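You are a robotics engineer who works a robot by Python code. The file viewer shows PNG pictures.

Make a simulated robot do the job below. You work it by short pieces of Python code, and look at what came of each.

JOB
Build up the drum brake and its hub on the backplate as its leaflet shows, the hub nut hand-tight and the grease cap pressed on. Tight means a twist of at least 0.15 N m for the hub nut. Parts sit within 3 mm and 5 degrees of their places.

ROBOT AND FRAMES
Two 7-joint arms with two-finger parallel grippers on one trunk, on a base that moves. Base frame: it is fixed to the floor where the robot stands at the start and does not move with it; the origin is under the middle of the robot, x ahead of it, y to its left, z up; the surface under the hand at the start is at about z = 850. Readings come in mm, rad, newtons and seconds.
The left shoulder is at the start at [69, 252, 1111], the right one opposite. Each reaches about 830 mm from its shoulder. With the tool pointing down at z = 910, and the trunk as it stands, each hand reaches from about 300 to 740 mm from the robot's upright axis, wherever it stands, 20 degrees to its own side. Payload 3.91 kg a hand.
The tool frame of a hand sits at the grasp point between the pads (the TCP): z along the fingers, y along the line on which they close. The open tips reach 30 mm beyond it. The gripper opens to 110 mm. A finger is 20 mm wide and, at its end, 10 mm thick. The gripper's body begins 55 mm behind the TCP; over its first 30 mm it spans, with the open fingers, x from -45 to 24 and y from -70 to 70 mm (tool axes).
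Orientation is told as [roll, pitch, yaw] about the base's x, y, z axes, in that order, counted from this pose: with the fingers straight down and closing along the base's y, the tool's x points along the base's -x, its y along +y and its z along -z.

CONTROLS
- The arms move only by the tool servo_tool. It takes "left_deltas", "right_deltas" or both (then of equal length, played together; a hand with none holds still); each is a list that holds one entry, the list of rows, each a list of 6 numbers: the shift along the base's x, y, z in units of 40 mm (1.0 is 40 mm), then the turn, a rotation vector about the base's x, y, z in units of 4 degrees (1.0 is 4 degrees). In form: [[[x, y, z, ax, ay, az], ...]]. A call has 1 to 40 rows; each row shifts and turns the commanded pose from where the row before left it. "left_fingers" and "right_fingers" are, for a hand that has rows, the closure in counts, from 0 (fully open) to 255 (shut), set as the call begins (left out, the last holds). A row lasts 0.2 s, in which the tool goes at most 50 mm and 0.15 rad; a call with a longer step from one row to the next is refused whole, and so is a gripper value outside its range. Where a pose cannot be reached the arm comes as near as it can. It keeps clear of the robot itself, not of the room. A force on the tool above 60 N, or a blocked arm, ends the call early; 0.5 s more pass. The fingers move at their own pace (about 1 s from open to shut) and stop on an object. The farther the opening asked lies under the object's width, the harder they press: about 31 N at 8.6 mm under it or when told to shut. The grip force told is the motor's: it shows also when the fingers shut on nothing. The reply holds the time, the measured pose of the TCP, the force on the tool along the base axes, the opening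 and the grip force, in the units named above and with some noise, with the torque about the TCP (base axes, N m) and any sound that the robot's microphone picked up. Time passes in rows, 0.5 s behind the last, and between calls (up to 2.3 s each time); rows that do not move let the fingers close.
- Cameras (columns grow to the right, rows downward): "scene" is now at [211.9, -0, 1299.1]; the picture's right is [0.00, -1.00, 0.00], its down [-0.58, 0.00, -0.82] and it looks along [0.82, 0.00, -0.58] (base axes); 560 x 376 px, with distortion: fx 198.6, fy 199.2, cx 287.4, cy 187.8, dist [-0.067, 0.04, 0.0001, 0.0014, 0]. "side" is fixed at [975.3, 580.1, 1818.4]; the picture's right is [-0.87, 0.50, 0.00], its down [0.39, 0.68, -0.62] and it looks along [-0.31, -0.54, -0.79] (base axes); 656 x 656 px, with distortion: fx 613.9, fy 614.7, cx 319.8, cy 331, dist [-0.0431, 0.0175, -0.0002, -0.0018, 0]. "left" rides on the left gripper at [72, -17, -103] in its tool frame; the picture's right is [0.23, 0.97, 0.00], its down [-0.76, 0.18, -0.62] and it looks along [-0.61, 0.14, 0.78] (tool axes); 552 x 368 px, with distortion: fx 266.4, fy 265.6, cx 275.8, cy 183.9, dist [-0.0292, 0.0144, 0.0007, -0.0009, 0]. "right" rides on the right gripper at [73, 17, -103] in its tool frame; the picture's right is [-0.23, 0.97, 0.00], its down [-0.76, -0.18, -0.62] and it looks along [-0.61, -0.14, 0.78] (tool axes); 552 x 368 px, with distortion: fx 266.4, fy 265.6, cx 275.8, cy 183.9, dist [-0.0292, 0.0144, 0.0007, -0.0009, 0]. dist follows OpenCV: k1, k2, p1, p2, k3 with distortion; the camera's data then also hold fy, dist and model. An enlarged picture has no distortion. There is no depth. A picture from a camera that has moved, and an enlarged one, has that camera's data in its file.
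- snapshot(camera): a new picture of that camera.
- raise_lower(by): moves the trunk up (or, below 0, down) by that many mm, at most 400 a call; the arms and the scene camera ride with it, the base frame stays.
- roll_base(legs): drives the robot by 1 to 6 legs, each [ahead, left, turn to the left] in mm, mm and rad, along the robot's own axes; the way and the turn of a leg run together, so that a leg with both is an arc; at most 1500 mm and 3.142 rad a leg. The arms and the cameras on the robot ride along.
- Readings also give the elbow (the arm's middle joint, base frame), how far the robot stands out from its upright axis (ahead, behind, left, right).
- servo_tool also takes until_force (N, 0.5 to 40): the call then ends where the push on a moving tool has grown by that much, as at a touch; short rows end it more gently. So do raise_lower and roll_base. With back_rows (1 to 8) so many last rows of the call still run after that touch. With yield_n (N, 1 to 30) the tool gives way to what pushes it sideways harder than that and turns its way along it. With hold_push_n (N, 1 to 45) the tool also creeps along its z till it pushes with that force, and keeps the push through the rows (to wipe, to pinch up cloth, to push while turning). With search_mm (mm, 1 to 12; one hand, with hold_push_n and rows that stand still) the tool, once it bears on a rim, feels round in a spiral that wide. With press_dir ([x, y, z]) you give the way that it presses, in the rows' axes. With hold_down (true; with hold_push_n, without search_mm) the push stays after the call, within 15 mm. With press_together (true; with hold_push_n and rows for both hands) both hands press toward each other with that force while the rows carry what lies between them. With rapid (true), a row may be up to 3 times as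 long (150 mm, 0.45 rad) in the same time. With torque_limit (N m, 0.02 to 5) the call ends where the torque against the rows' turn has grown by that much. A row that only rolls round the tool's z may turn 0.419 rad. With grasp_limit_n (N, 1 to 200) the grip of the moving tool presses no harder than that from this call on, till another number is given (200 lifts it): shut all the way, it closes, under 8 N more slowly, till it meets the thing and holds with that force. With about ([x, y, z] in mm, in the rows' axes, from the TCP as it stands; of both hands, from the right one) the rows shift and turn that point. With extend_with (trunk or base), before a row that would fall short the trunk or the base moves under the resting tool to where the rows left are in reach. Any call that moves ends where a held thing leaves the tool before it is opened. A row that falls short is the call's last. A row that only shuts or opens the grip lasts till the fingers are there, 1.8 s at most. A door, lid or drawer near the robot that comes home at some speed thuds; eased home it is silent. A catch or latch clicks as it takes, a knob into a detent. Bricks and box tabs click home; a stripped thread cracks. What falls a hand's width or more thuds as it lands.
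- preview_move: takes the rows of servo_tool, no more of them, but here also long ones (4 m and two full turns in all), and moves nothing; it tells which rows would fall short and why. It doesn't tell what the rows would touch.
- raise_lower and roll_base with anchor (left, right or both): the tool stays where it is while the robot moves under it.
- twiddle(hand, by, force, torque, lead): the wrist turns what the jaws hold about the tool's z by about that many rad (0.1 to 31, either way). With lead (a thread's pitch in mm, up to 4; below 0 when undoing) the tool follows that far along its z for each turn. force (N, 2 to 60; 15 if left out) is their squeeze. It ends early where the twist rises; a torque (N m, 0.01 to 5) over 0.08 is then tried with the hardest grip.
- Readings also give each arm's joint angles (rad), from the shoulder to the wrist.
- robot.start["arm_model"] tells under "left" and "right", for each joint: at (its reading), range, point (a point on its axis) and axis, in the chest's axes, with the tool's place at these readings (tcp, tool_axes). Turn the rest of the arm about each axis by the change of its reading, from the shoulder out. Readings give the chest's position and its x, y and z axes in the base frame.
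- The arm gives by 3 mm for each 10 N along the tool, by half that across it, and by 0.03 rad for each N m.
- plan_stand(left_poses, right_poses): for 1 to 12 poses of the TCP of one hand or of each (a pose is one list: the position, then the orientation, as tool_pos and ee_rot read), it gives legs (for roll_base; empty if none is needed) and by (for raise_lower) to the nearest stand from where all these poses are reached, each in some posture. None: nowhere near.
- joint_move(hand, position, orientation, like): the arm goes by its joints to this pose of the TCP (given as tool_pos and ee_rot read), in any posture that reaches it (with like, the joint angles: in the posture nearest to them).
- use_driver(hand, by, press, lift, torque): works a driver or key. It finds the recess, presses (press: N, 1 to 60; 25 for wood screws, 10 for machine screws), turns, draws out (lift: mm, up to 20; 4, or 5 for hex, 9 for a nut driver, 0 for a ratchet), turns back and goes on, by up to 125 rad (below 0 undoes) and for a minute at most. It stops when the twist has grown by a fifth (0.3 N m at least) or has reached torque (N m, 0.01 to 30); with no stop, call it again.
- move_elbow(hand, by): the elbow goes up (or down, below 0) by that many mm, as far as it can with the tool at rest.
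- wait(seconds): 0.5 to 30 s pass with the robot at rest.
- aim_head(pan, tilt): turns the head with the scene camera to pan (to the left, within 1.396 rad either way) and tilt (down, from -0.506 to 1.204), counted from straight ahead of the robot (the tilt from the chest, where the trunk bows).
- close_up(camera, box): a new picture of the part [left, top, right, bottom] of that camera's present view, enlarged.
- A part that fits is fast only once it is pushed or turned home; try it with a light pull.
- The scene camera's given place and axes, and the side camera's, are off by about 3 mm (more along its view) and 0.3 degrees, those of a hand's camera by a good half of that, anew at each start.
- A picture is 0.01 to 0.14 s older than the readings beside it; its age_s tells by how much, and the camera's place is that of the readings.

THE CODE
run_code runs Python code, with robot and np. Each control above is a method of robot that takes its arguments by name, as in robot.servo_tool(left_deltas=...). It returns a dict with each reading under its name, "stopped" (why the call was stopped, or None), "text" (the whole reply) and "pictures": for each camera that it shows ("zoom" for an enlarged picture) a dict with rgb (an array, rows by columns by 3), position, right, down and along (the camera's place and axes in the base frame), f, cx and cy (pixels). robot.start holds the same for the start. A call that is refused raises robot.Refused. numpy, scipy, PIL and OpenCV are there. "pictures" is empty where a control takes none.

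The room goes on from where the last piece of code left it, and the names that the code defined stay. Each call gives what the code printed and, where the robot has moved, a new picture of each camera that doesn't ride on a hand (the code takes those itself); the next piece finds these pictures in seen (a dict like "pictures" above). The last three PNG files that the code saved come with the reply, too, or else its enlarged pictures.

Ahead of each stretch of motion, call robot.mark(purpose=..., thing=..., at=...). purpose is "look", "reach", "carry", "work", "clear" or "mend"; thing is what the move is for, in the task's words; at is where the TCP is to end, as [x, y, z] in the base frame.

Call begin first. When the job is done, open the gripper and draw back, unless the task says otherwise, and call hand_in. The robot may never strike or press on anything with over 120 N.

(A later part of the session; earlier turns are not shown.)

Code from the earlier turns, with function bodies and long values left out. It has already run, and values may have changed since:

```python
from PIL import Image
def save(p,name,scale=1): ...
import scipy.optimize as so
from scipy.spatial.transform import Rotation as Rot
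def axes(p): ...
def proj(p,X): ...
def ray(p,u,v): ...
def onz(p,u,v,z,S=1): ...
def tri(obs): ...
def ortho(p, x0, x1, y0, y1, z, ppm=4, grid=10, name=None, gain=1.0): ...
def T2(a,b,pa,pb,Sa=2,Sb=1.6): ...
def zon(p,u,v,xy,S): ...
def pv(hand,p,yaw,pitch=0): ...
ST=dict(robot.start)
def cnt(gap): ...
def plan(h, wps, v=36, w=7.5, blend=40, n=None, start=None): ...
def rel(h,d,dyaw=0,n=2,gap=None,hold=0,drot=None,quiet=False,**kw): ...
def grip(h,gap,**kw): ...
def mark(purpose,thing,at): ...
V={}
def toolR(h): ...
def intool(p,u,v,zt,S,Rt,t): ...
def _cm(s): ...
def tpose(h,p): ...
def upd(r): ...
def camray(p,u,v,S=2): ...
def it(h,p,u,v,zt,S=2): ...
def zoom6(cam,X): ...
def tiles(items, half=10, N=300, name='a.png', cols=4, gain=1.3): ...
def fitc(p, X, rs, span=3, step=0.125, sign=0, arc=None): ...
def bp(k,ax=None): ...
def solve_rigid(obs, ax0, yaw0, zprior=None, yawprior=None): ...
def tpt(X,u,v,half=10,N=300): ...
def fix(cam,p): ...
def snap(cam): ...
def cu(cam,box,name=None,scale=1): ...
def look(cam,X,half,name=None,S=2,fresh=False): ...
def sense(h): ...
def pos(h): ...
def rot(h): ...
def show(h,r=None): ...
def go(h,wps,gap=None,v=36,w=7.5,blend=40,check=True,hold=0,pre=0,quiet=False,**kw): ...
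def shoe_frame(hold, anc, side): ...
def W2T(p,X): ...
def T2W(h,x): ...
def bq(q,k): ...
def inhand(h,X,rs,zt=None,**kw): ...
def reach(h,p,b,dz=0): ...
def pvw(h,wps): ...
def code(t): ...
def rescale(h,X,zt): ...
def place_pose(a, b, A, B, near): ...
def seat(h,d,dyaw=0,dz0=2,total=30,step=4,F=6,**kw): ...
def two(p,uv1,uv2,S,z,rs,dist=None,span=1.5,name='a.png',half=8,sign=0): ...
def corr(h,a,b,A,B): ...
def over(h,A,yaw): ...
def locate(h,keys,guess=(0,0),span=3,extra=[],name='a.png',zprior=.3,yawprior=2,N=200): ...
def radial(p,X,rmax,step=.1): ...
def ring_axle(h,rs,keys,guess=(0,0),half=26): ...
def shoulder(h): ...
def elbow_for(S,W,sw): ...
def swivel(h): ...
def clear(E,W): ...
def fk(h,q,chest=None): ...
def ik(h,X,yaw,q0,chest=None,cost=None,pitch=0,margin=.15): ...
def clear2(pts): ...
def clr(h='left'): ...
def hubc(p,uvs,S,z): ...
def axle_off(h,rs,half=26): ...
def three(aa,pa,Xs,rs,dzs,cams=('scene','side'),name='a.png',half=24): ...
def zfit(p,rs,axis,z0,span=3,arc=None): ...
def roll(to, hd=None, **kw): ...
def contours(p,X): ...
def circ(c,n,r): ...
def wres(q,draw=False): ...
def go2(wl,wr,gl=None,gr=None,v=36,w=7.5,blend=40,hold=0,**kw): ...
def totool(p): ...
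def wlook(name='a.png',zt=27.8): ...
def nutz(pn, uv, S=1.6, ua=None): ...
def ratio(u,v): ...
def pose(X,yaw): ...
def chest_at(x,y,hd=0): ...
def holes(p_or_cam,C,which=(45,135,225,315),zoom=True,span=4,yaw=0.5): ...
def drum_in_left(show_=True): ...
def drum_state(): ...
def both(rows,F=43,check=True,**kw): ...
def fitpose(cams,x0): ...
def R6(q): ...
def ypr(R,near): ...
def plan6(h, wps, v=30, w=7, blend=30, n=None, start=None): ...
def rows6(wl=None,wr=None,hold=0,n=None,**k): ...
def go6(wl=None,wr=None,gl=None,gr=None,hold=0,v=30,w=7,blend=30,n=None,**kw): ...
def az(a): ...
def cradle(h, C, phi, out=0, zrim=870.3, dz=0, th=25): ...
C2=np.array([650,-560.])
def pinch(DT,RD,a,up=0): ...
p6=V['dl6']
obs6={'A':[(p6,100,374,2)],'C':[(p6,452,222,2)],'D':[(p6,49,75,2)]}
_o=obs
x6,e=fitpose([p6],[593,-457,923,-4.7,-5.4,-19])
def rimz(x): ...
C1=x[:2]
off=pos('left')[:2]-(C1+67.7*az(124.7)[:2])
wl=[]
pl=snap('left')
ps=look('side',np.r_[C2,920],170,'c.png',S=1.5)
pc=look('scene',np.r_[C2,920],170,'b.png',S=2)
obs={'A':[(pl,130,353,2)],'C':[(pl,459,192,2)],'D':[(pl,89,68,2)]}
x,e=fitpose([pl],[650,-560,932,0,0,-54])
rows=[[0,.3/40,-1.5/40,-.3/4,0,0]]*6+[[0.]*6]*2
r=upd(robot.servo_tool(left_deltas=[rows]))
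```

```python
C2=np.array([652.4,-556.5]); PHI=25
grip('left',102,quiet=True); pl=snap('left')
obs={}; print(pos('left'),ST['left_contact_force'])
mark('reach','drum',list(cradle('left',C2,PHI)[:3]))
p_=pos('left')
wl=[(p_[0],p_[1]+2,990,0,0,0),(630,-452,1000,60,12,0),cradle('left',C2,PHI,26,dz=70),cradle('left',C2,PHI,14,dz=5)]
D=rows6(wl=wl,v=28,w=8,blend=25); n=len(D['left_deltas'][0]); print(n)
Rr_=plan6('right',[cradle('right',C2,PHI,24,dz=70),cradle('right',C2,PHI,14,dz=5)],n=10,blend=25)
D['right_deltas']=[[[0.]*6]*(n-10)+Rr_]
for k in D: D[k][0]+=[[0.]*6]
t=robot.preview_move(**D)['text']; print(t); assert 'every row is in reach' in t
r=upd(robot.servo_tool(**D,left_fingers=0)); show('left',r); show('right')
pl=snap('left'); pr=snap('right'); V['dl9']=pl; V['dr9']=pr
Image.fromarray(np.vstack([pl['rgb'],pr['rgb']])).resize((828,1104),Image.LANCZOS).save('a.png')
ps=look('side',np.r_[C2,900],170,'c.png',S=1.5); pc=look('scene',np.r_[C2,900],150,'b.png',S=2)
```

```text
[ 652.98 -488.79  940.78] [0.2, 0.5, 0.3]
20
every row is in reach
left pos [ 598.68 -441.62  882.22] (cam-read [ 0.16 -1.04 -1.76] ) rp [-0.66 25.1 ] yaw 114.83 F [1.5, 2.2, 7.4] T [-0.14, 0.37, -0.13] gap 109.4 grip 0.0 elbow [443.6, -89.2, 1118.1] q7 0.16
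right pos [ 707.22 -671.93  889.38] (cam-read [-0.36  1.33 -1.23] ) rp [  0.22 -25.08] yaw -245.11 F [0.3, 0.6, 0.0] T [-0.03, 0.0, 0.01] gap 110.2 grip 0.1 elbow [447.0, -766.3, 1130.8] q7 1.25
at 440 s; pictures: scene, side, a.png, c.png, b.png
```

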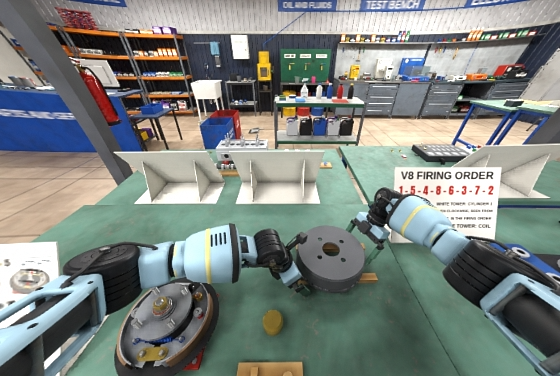

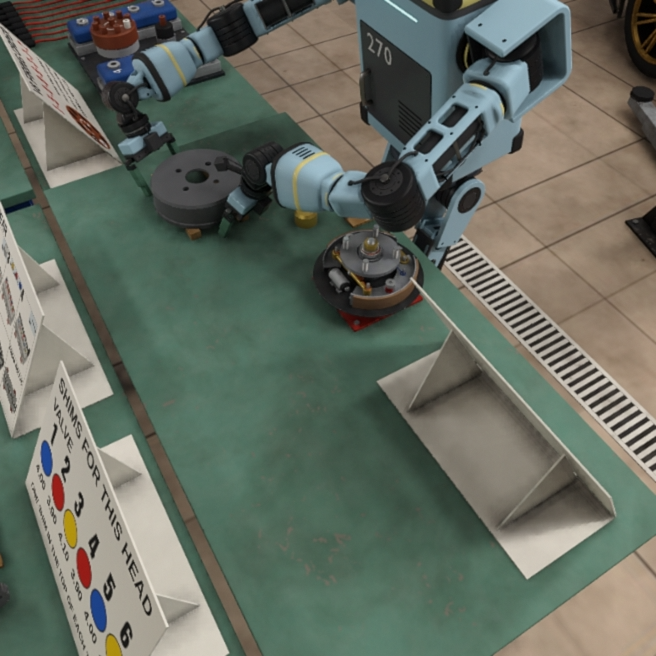

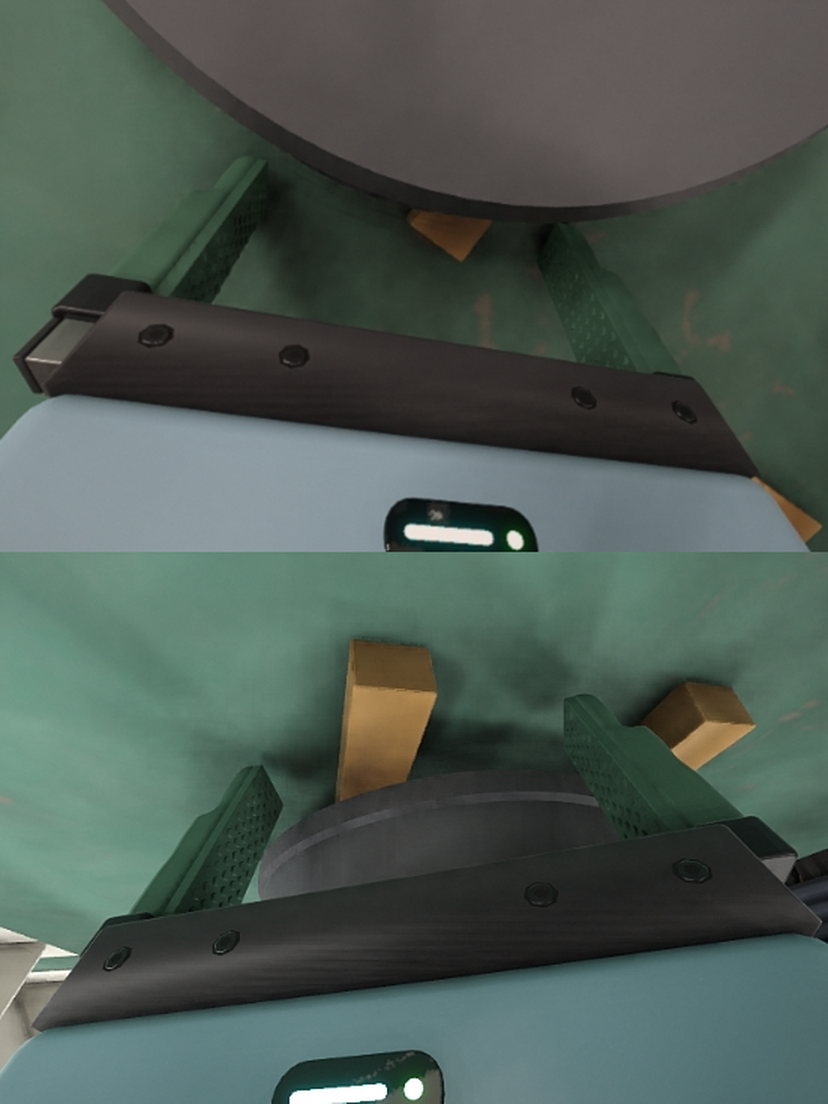

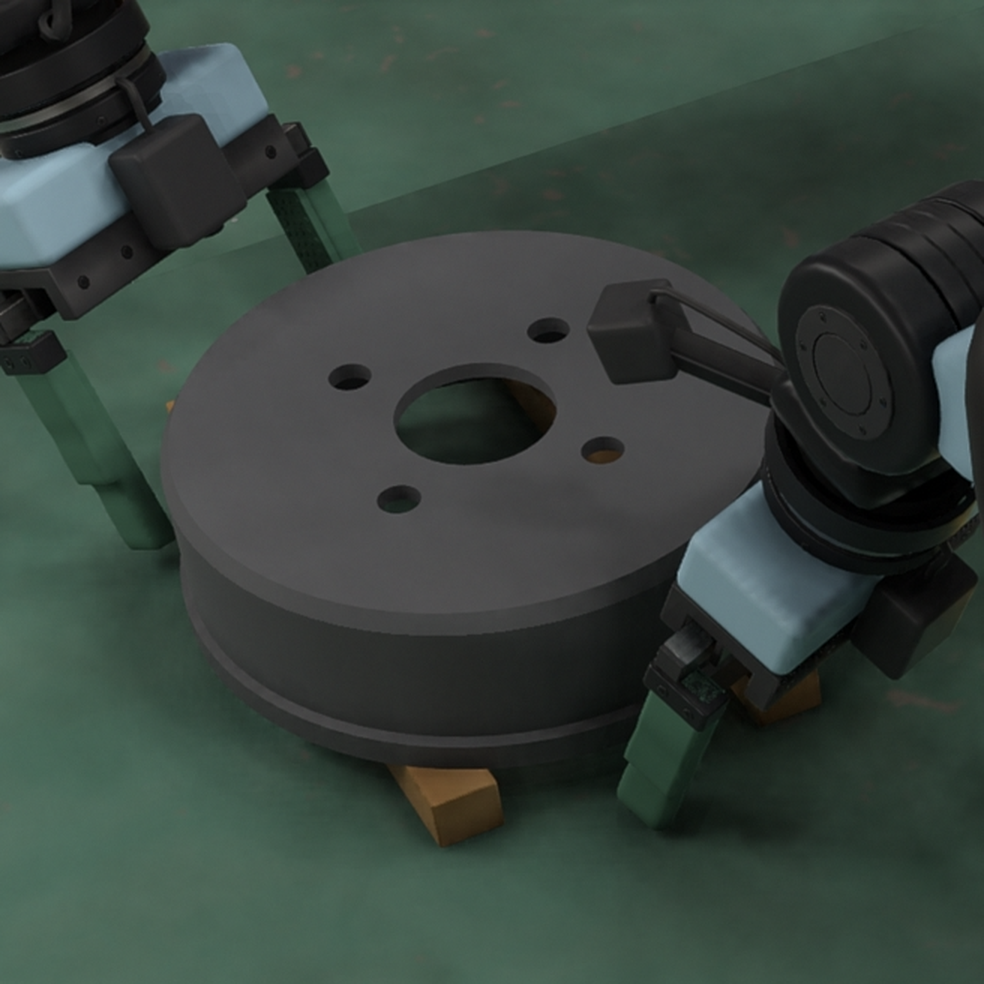

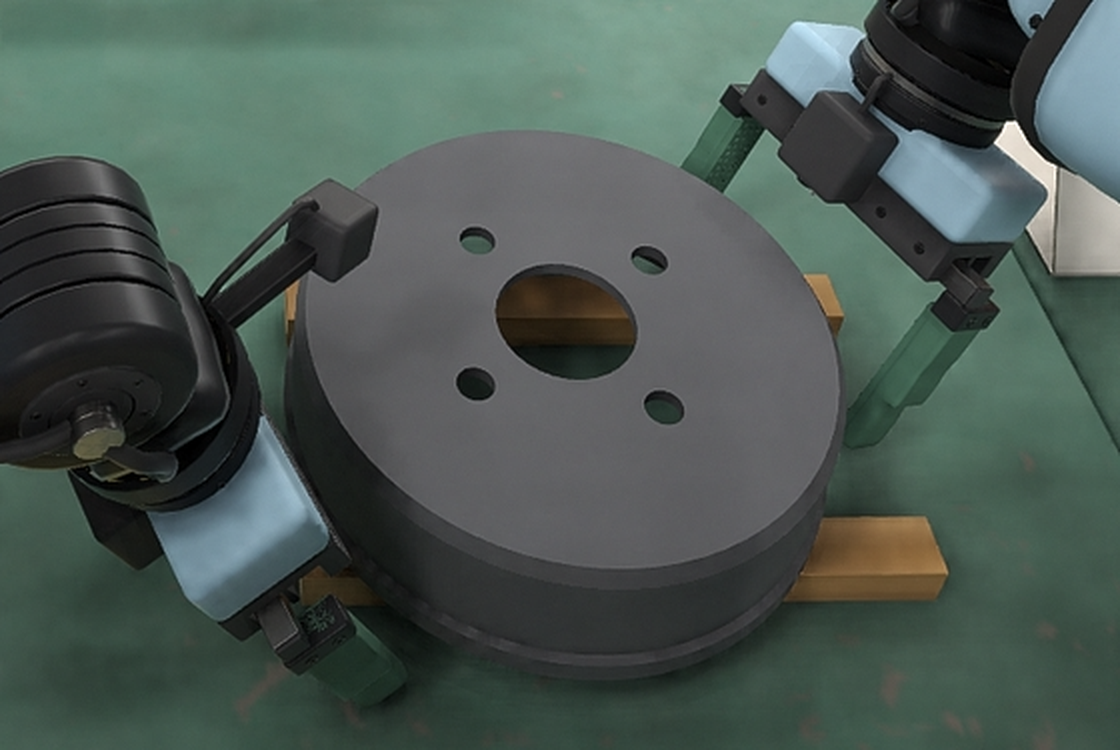

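```python
u=az(90+PHI)
dl_=-u*11+[0,0,3.0]; dr_=u*12+[-.8,-.4,-6.2]
L_=[list(np.r_[dl_*[.2,.2,.5]/40,0,0,0])]*2+[list(np.r_[dl_*[.3,.3,0]/40,0,0,0])]*2+[[0.]*6]
R_=[list(np.r_[dr_*[.2,.2,.5]/40,0,0,0])]*2+[list(np.r_[dr_*[.3,.3,0]/40,0,0,0])]*2+[[0.]*6]
fl=lambda rows:[[float(x) for x in r_] for r_ in rows]
r=upd(robot.servo_tool(left_deltas=[fl(L_)],right_deltas=[fl(R_)])); show('left',r); show('right',r)
pl=snap('left'); pr=snap('right')
Image.fromarray(np.vstack([pl['rgb'],pr['rgb']])).resize((828,1104),Image.LANCZOS).save('a.png')
ps=look('side',np.r_[C2,900],170,'c.png',S=1.5); pc=look('scene',np.r_[C2,900],150,'b.png',S=2)
```

```text
left pos [ 602.03 -452.34  881.85] (cam-read [ 1.05 -0.68  0.1 ] ) rp [-1.   24.92] yaw 114.68 F [-0.1, 1.7, 2.7] T [-0.02, 0.17, -0.13] gap 109.9 grip 0.0 elbow [446.8, -103.1, 1115.1] q7 0.16
right pos [ 700.56 -661.55  883.23] (cam-read [-0.88 -0.51  0.46] ) rp [  0.25 -25.08] yaw -245.11 F [-0.2, 0.1, 0.1] T [-0.01, 0.02, 0.02] gap 110.2 grip 0.1 elbow [437.9, -773.3, 1123.0] q7 1.30
at 442 s; pictures: scene, side, a.png, c.png, b.png
```

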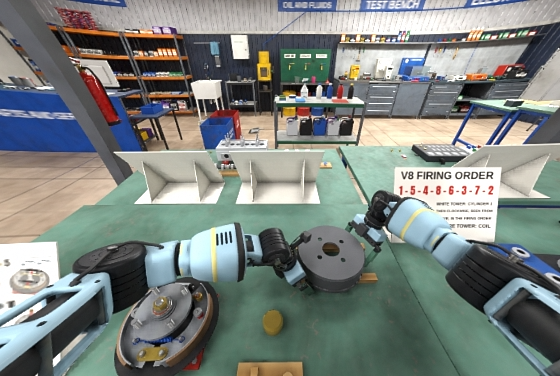

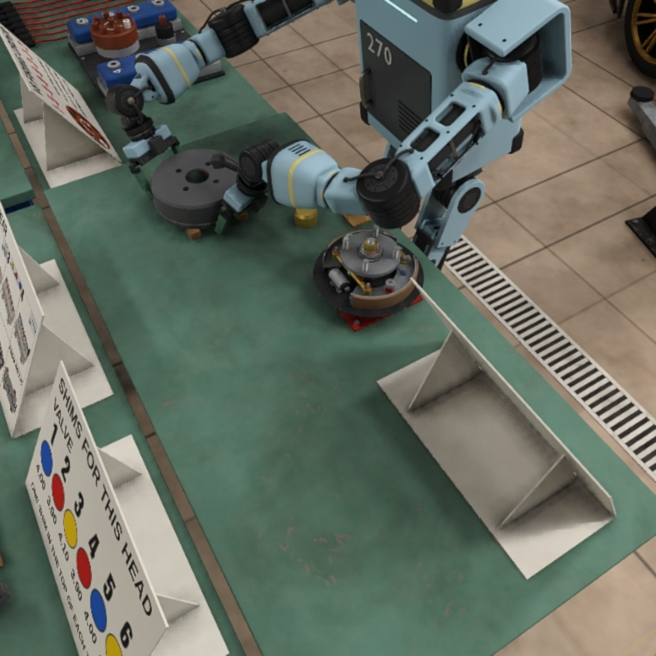

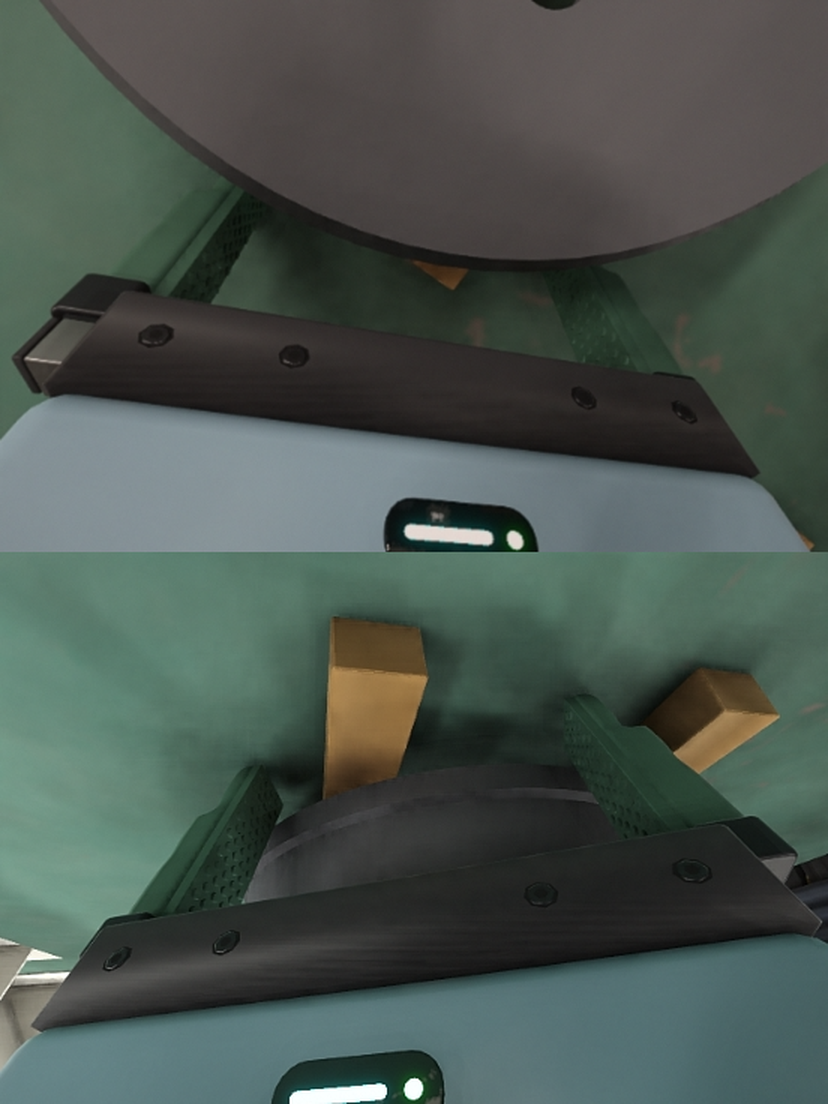

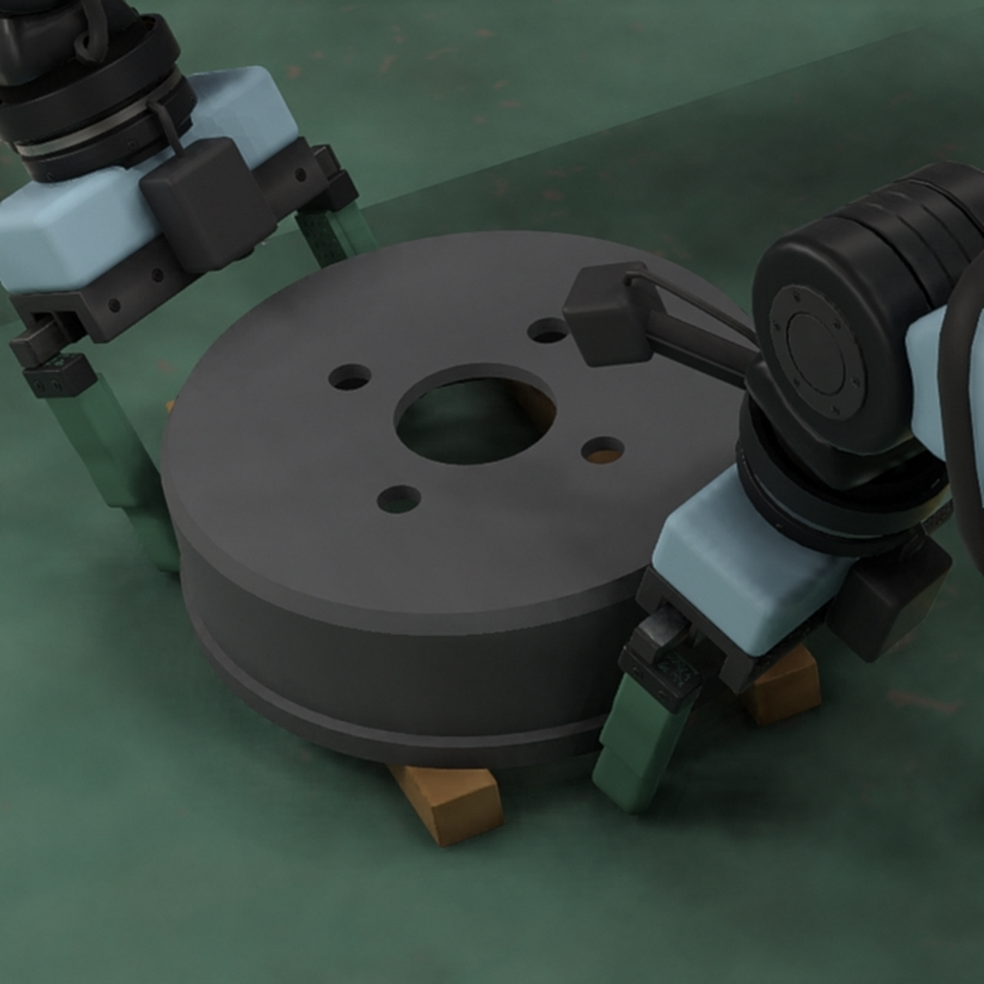

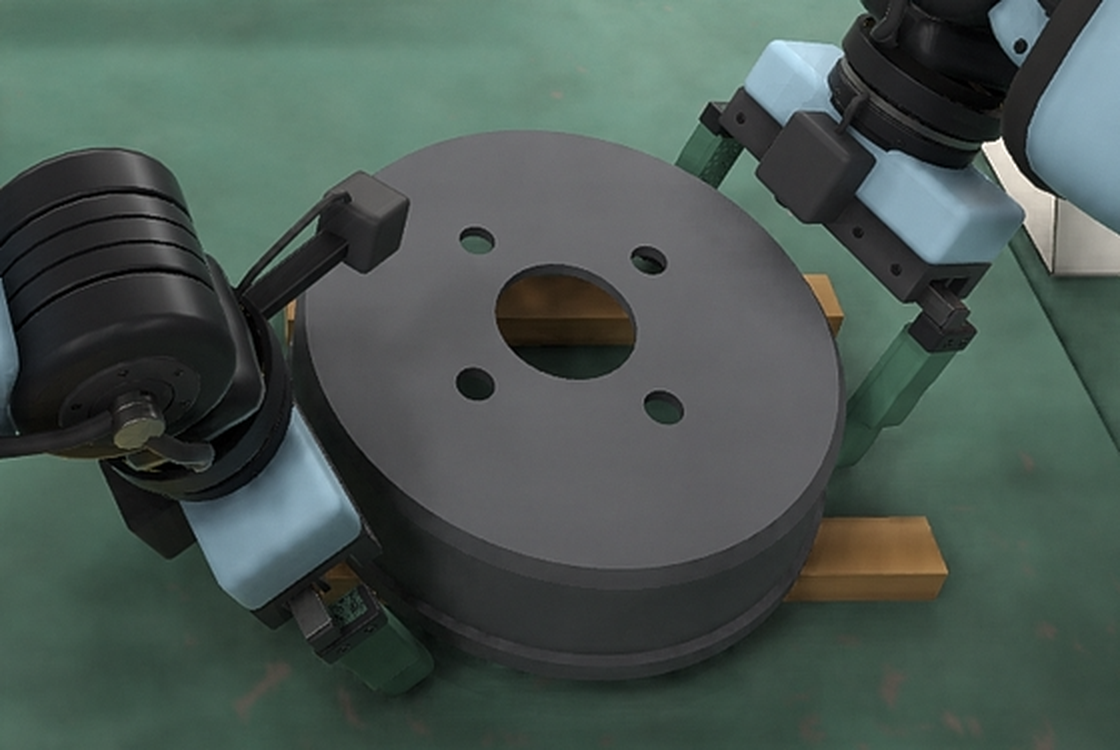

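```python
Z=[[0.]*6]*7
r=upd(robot.servo_tool(left_deltas=[Z],right_deltas=[Z],press_together=True,hold_push_n=43)); show('left',r); show('right',r)
def span(): d=pos('left')-pos('right'); print('span %.1f dz %.1f axis %.1f mid'%(np.linalg.norm(d[:2]),d[2],np.degrees(np.arctan2(d[1],d[0]))-90),(pos('left')+pos('right'))/2)
span(); pr0=snap('right'); pl0=snap('left')
mark('carry','drum',[404,-30,929])
r=both([[0,0,z/40,0,0,0] for z in (1,2,2.5,3,3,2.5,1)]+[[0.]*6]*3,F=43); span()
pl=snap('left'); pr=snap('right')
Image.fromarray(np.vstack([np.hstack([pl0['rgb'],pl['rgb']]),np.hstack([pr0['rgb'],pr['rgb']])])).resize((1380,920),Image.LANCZOS).save('a.png')
ps=look('side',np.r_[C2,900],170,'c.png',S=1.5); pc=look('scene',np.r_[C2,900],150,'b.png',S=2)
```

```text
left pos [ 607.52 -458.75  881.45] (cam-read [ 1.45 -0.11  0.71] ) rp [ 0.04 22.55] yaw 115.06 F [-22.4, 40.7, 10.7] T [0.26, 0.88, -0.4] gap 110.1 grip 1.6 elbow [451.5, -117.3, 1118.6] q7 0.12
   {'left_mean force': [-14.03, 26.13, 9.04]}
right pos [ 696.44 -657.11  883.41] (cam-read [ 0.47 -0.01  0.02] ) rp [  0.08 -22.76] yaw -246.23 F [20.0, -32.9, -5.8] T [-0.51, -0.38, -0.1] gap 110.2 grip 0.3 elbow [430.2, -788.1, 1118.2] q7 1.40
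   {'right_mean force': [13.99, -20.38, -3.49]}
span 217.4 dz -2.0 axis 24.1 mid [ 651.98 -557.93  882.43]
left pos [ 609.08 -461.29  882.25] (cam-read [ 1.76 -1.18  1.29] ) rp [-0.42 21.34] yaw 114.55 F [-21.5, 36.8, -15.7] T [0.52, 0.68, -0.57] gap 110.1 grip 1.3 elbow [450.8, -121.7, 1122.4] q7 0.12
   {'left_mean force': [-21.7, 37.67, -16.75]}
right pos [ 696.4  -658.08  893.6 ] (cam-read [ 0.4   0.64 -1.39] ) rp [ -0.18 -22.  ] yaw -246.58 F [21.6, -38.7, -14.6] T [-0.55, -0.65, -0.24] gap 110.3 grip 0.3 elbow [427.0, -797.7, 1121.5] q7 1.45
   {'right_mean force': [20.85, -37.43, -14.15]}
span 215.3 dz -11.4 axis 23.9 mid [ 652.74 -559.68  887.92]
at 446 s; pictures: scene, side, a.png, c.png, b.png
```

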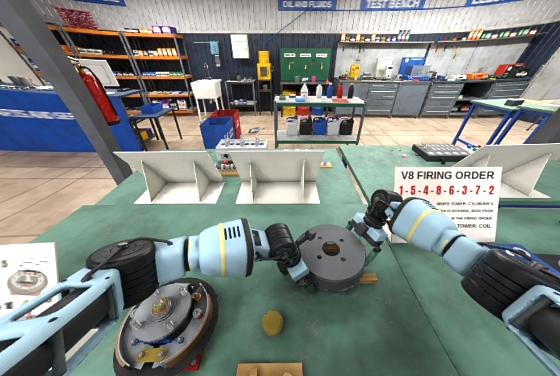

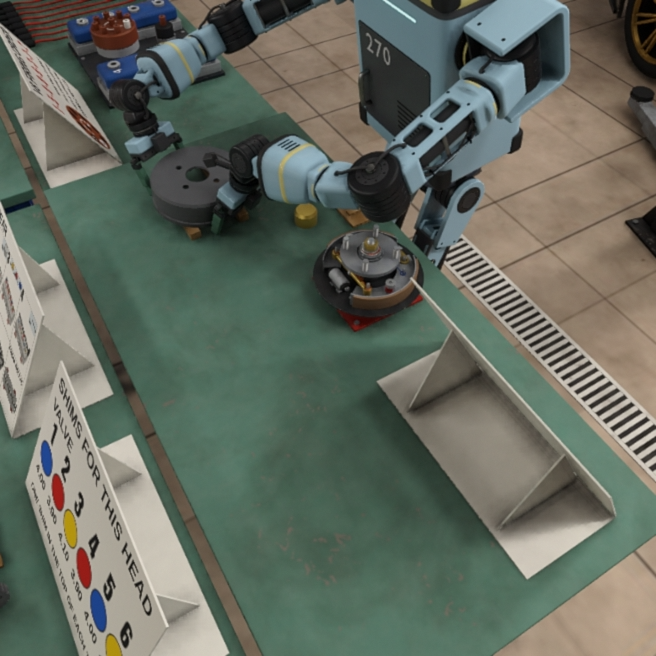

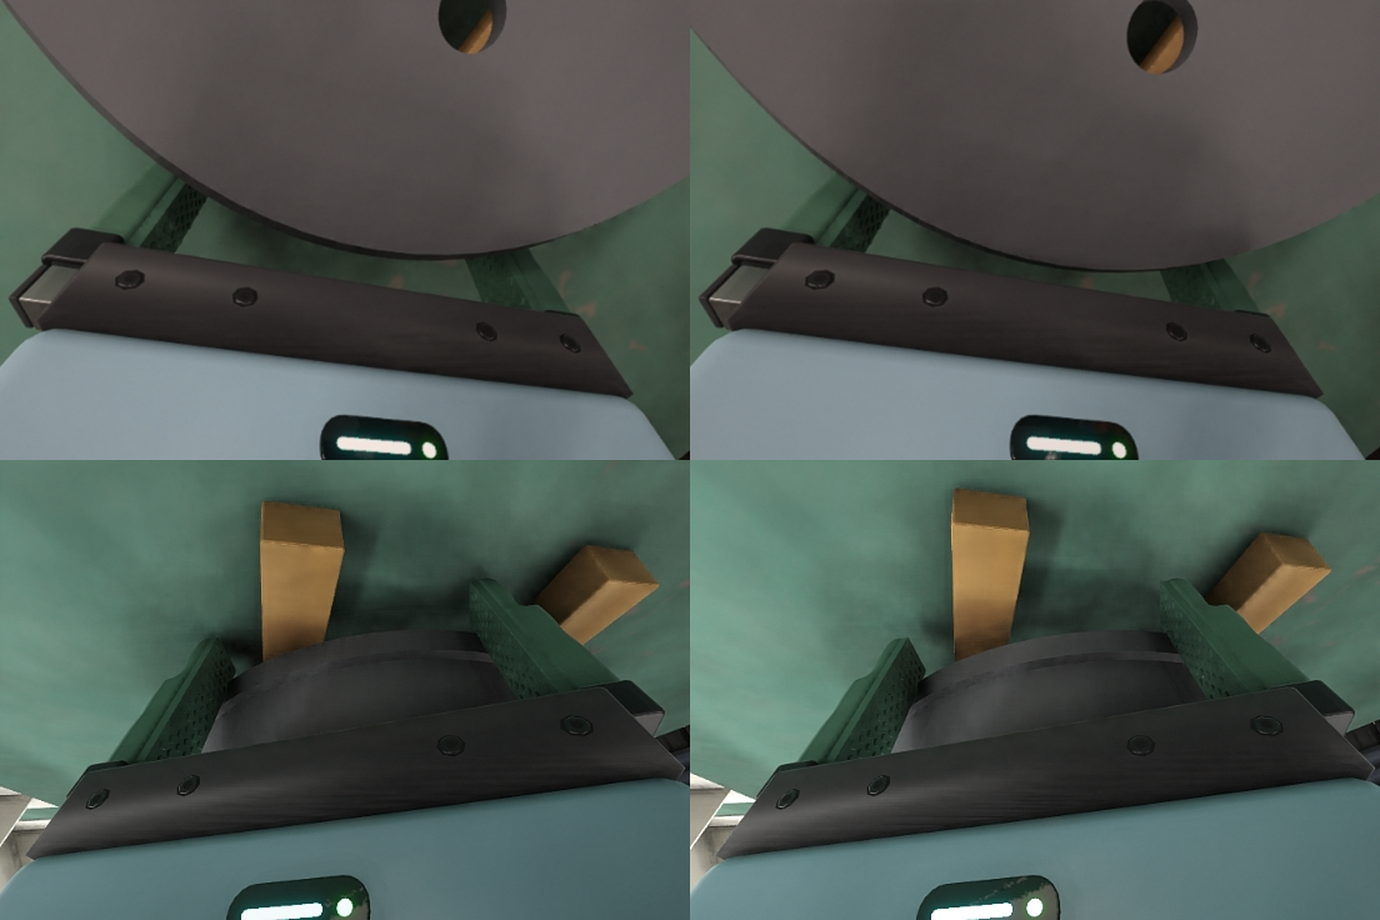

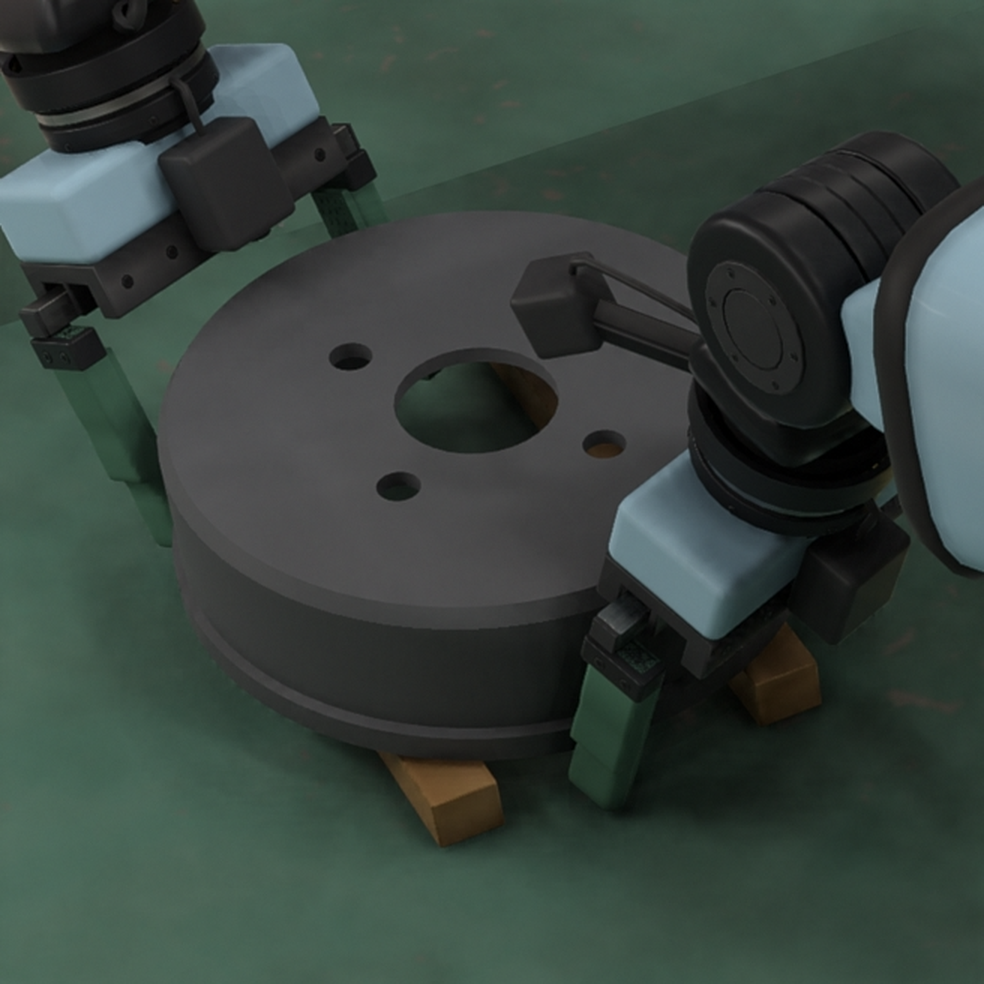

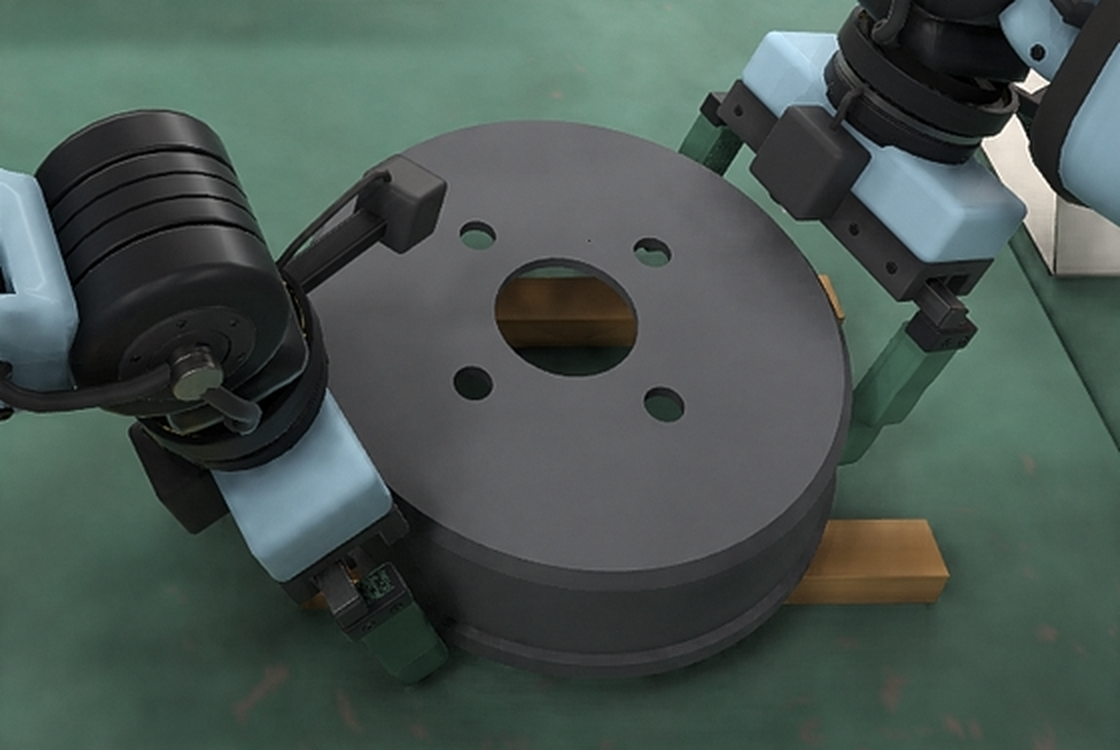

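```python
def two_rows(dl,dr,n,hold=2):
    w=np.sin(np.pi*(np.arange(n)+.5)/n)**.7; w/=w.sum(); sc=np.array([40,40,40,4,4,4.])
    return fl([np.array(dl)*k/sc for k in w]+[[0]*6]*hold),fl([np.array(dr)*k/sc for k in w]+[[0]*6]*hold)
def both2(dl,dr,n,hold=2,F=43,**kw):
    L_,R_=two_rows(dl,dr,n,hold); t=robot.preview_move(left_deltas=[L_],right_deltas=[R_])['text']
    if 'every row is in reach' not in t: print('NOT MOVED:',t); raise RuntimeError('reach')
    r=upd(robot.servo_tool(left_deltas=[L_],right_deltas=[R_],press_together=True,hold_push_n=F,**kw)); show('left',r); show('right',r); span(); return r
def drumpose(x0,cam='scene',which=range(4),name='a.png',span_=4):
    # pose from the four holes in one standing camera; x = centre of top, roll, pitch, hole angle
    snap(cam); R=Rot.from_euler('xyz',[x0[3],x0[4],0],degrees=True); obs_=[]; items=[]
    for i in which:
        X=np.array(x0[:3])+R.apply(50*az(x0[5]+90*i)); p=zoom6(cam,X); c_,s=fitc(p,X,[7.3],span=span_,step=.125); obs_.append((i,p,c_)); items.append((str(i),p,c_,[7.3]))
    if name: tiles(items,half=12,N=250,name=name)
    def f(x):
        R=Rot.from_euler('xyz',[x[3],x[4],0],degrees=True); e=[]
        for i,p,c_ in obs_:
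            X=x[:3]+R.apply(50*az(x[5]+90*i)); e+=list((np.array(proj(p,X))-proj(p,c_))*np.linalg.norm(X-p['position'])/p['f'])
        return e
    s=so.least_squares(f,np.array(x0,float)); print(cam,s.x,'res %.2f'%np.abs(s.fun).max()); return s.x,obs_
v=az(PHI)
r=both2(np.r_[0,0,24,-5.5*v],np.r_[0,0,12.5,5*v],10)
pl=snap('left'); pr=snap('right')
Image.fromarray(np.vstack([pl['rgb'],pr['rgb']])).resize((828,1104),Image.LANCZOS).save('b.png')
m=(pos('left')+pos('right'))/2
xd,_=drumpose([m[0],m[1],m[2]+47,0,0,36.5],span_=7)
ps=look('side',np.r_[C2,920],170,'c.png',S=1.5)
```

```text
left pos [ 607.53 -460.44  906.62] (cam-read [1.86 0.92 1.03] ) rp [-0.43 26.98] yaw 114.65 F [-20.7, 37.5, -14.7] T [0.44, 0.58, -0.62] gap 110.1 grip 1.1 elbow [448.2, -100.1, 1127.2] q7 0.15
   {'left_mean force': [-21.25, 37.92, -14.96]}
right pos [ 695.56 -661.01  902.24] (cam-read [-1.07  0.17 -0.52] ) rp [  0.07 -27.  ] yaw -246.59 F [20.4, -37.8, -17.7] T [-0.62, -0.6, -0.15] gap 110.3 grip 0.5 elbow [428.0, -795.2, 1124.4] q7 1.40
   {'right_mean force': [21.04, -37.78, -18.25]}
span 219.0 dz 4.4 axis 23.7 mid [ 651.55 -560.73  904.43]
scene [ 652.31 -559.9   955.6     1.9     0.91   35.86] res 0.06
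at 449 s; pictures: scene, side, b.png, a.png, c.png
```

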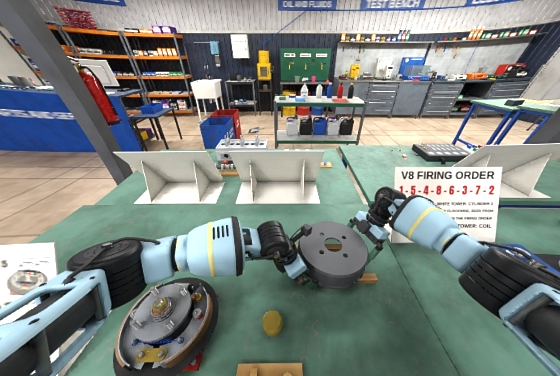

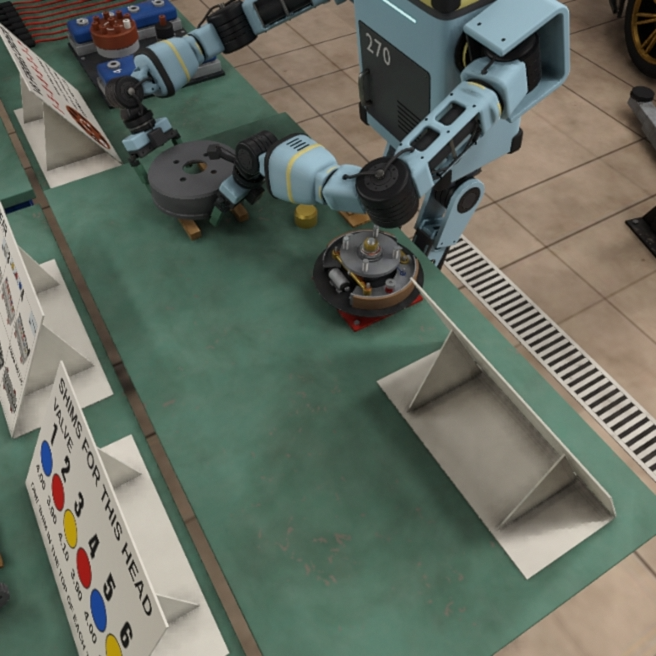

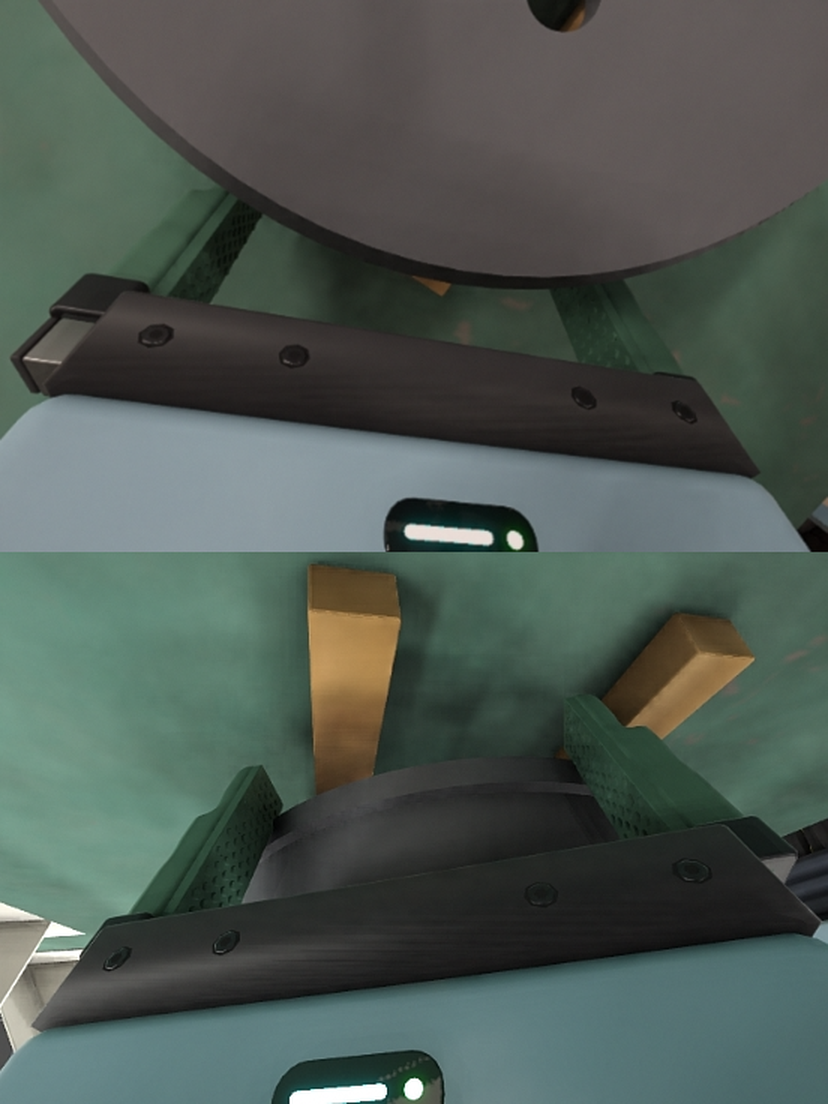

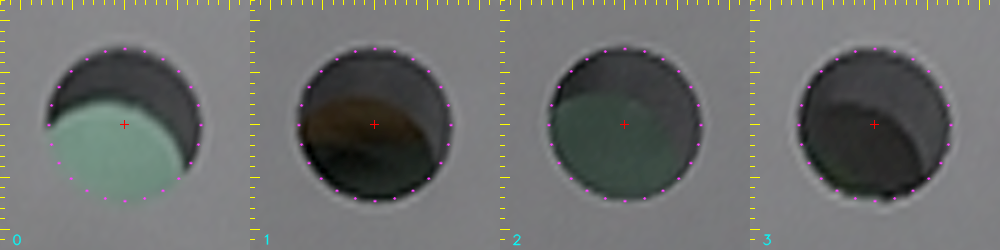

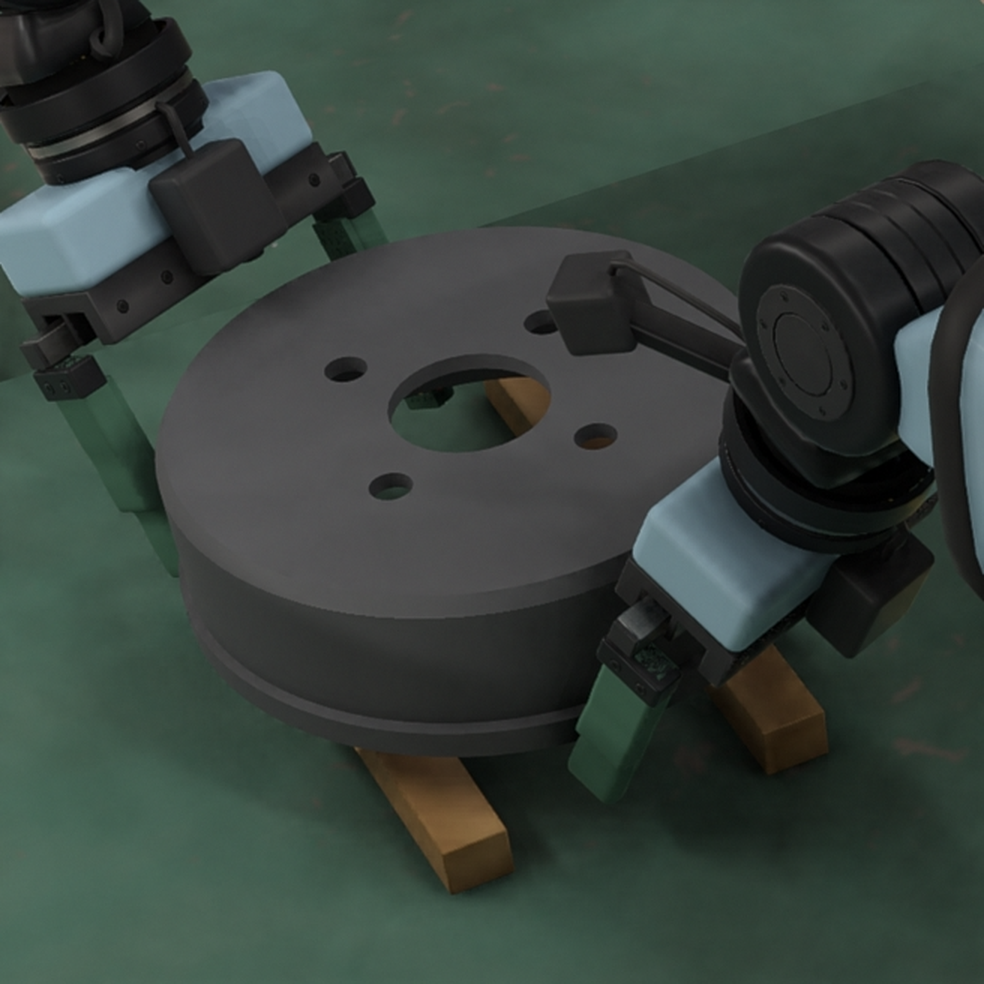

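```python
def held():
    d=pos('left')-pos('right'); fz=ST['left_contact_force'][2]+ST['right_contact_force'][2]
    return 205<np.linalg.norm(d[:2])<222.5 and fz<-28
r=both2([0,0,48-2.5,0,0,0],[0,0,48+2.5,0,0,0],8,hold=0)
assert held()
r=both2([0,0,88,0,0,0],[0,0,88,0,0,0],13,hold=1)
print(held())
pl=snap('left'); pr=snap('right')
Image.fromarray(np.vstack([pl['rgb'],pr['rgb']])).resize((828,1104),Image.LANCZOS).save('b.png')
m=(pos('left')+pos('right'))/2
xd,_=drumpose([m[0],m[1],m[2]+51,0,0,36],span_=6)
ps=look('side',m+[0,0,20],170,'c.png',S=1.5)
```

```text
left pos [ 606.92 -458.89  950.25] (cam-read [ 0.63 -0.17  0.29] ) rp [-0.33 27.02] yaw 114.79 F [-20.4, 38.0, -15.6] T [0.48, 0.6, -0.53] gap 110.1 grip 1.6 elbow [457.1, -96.0, 1145.2] q7 0.18
right pos [ 697.4  -660.1   954.34] (cam-read [0.99 0.59 0.07] ) rp [  0.01 -27.12] yaw -246.45 F [20.3, -37.4, -16.2] T [-0.6, -0.58, -0.1] gap 110.3 grip 0.7 elbow [429.7, -811.2, 1142.7] q7 1.48
span 220.6 dz -4.1 axis 24.2 mid [ 652.16 -559.49  952.29]
left pos [ 608.33 -459.54 1040.96] (cam-read [ 2.46 -1.28  1.12] ) rp [-0.38 27.21] yaw 114.74 F [-20.3, 37.8, -16.1] T [0.47, 0.59, -0.48] gap 110.1 grip 0.7 elbow [468.1, -92.1, 1186.9] q7 0.21
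right pos [ 696.29 -660.16 1040.47] (cam-read [-1.62 -0.12  0.34] ) rp [  0.25 -27.33] yaw -246.66 F [19.4, -37.9, -17.7] T [-0.6, -0.58, -0.09] gap 110.3 grip 0.2 elbow [434.1, -822.5, 1176.5] q7 1.60
span 219.1 dz 0.5 axis 23.7 mid [ 652.31 -559.85 1040.71]
True
scene [ 653.55 -560.55 1090.58    1.11    0.44   35.94] res 0.06
at 454 s; pictures: scene, side, b.png, a.png, c.png
```

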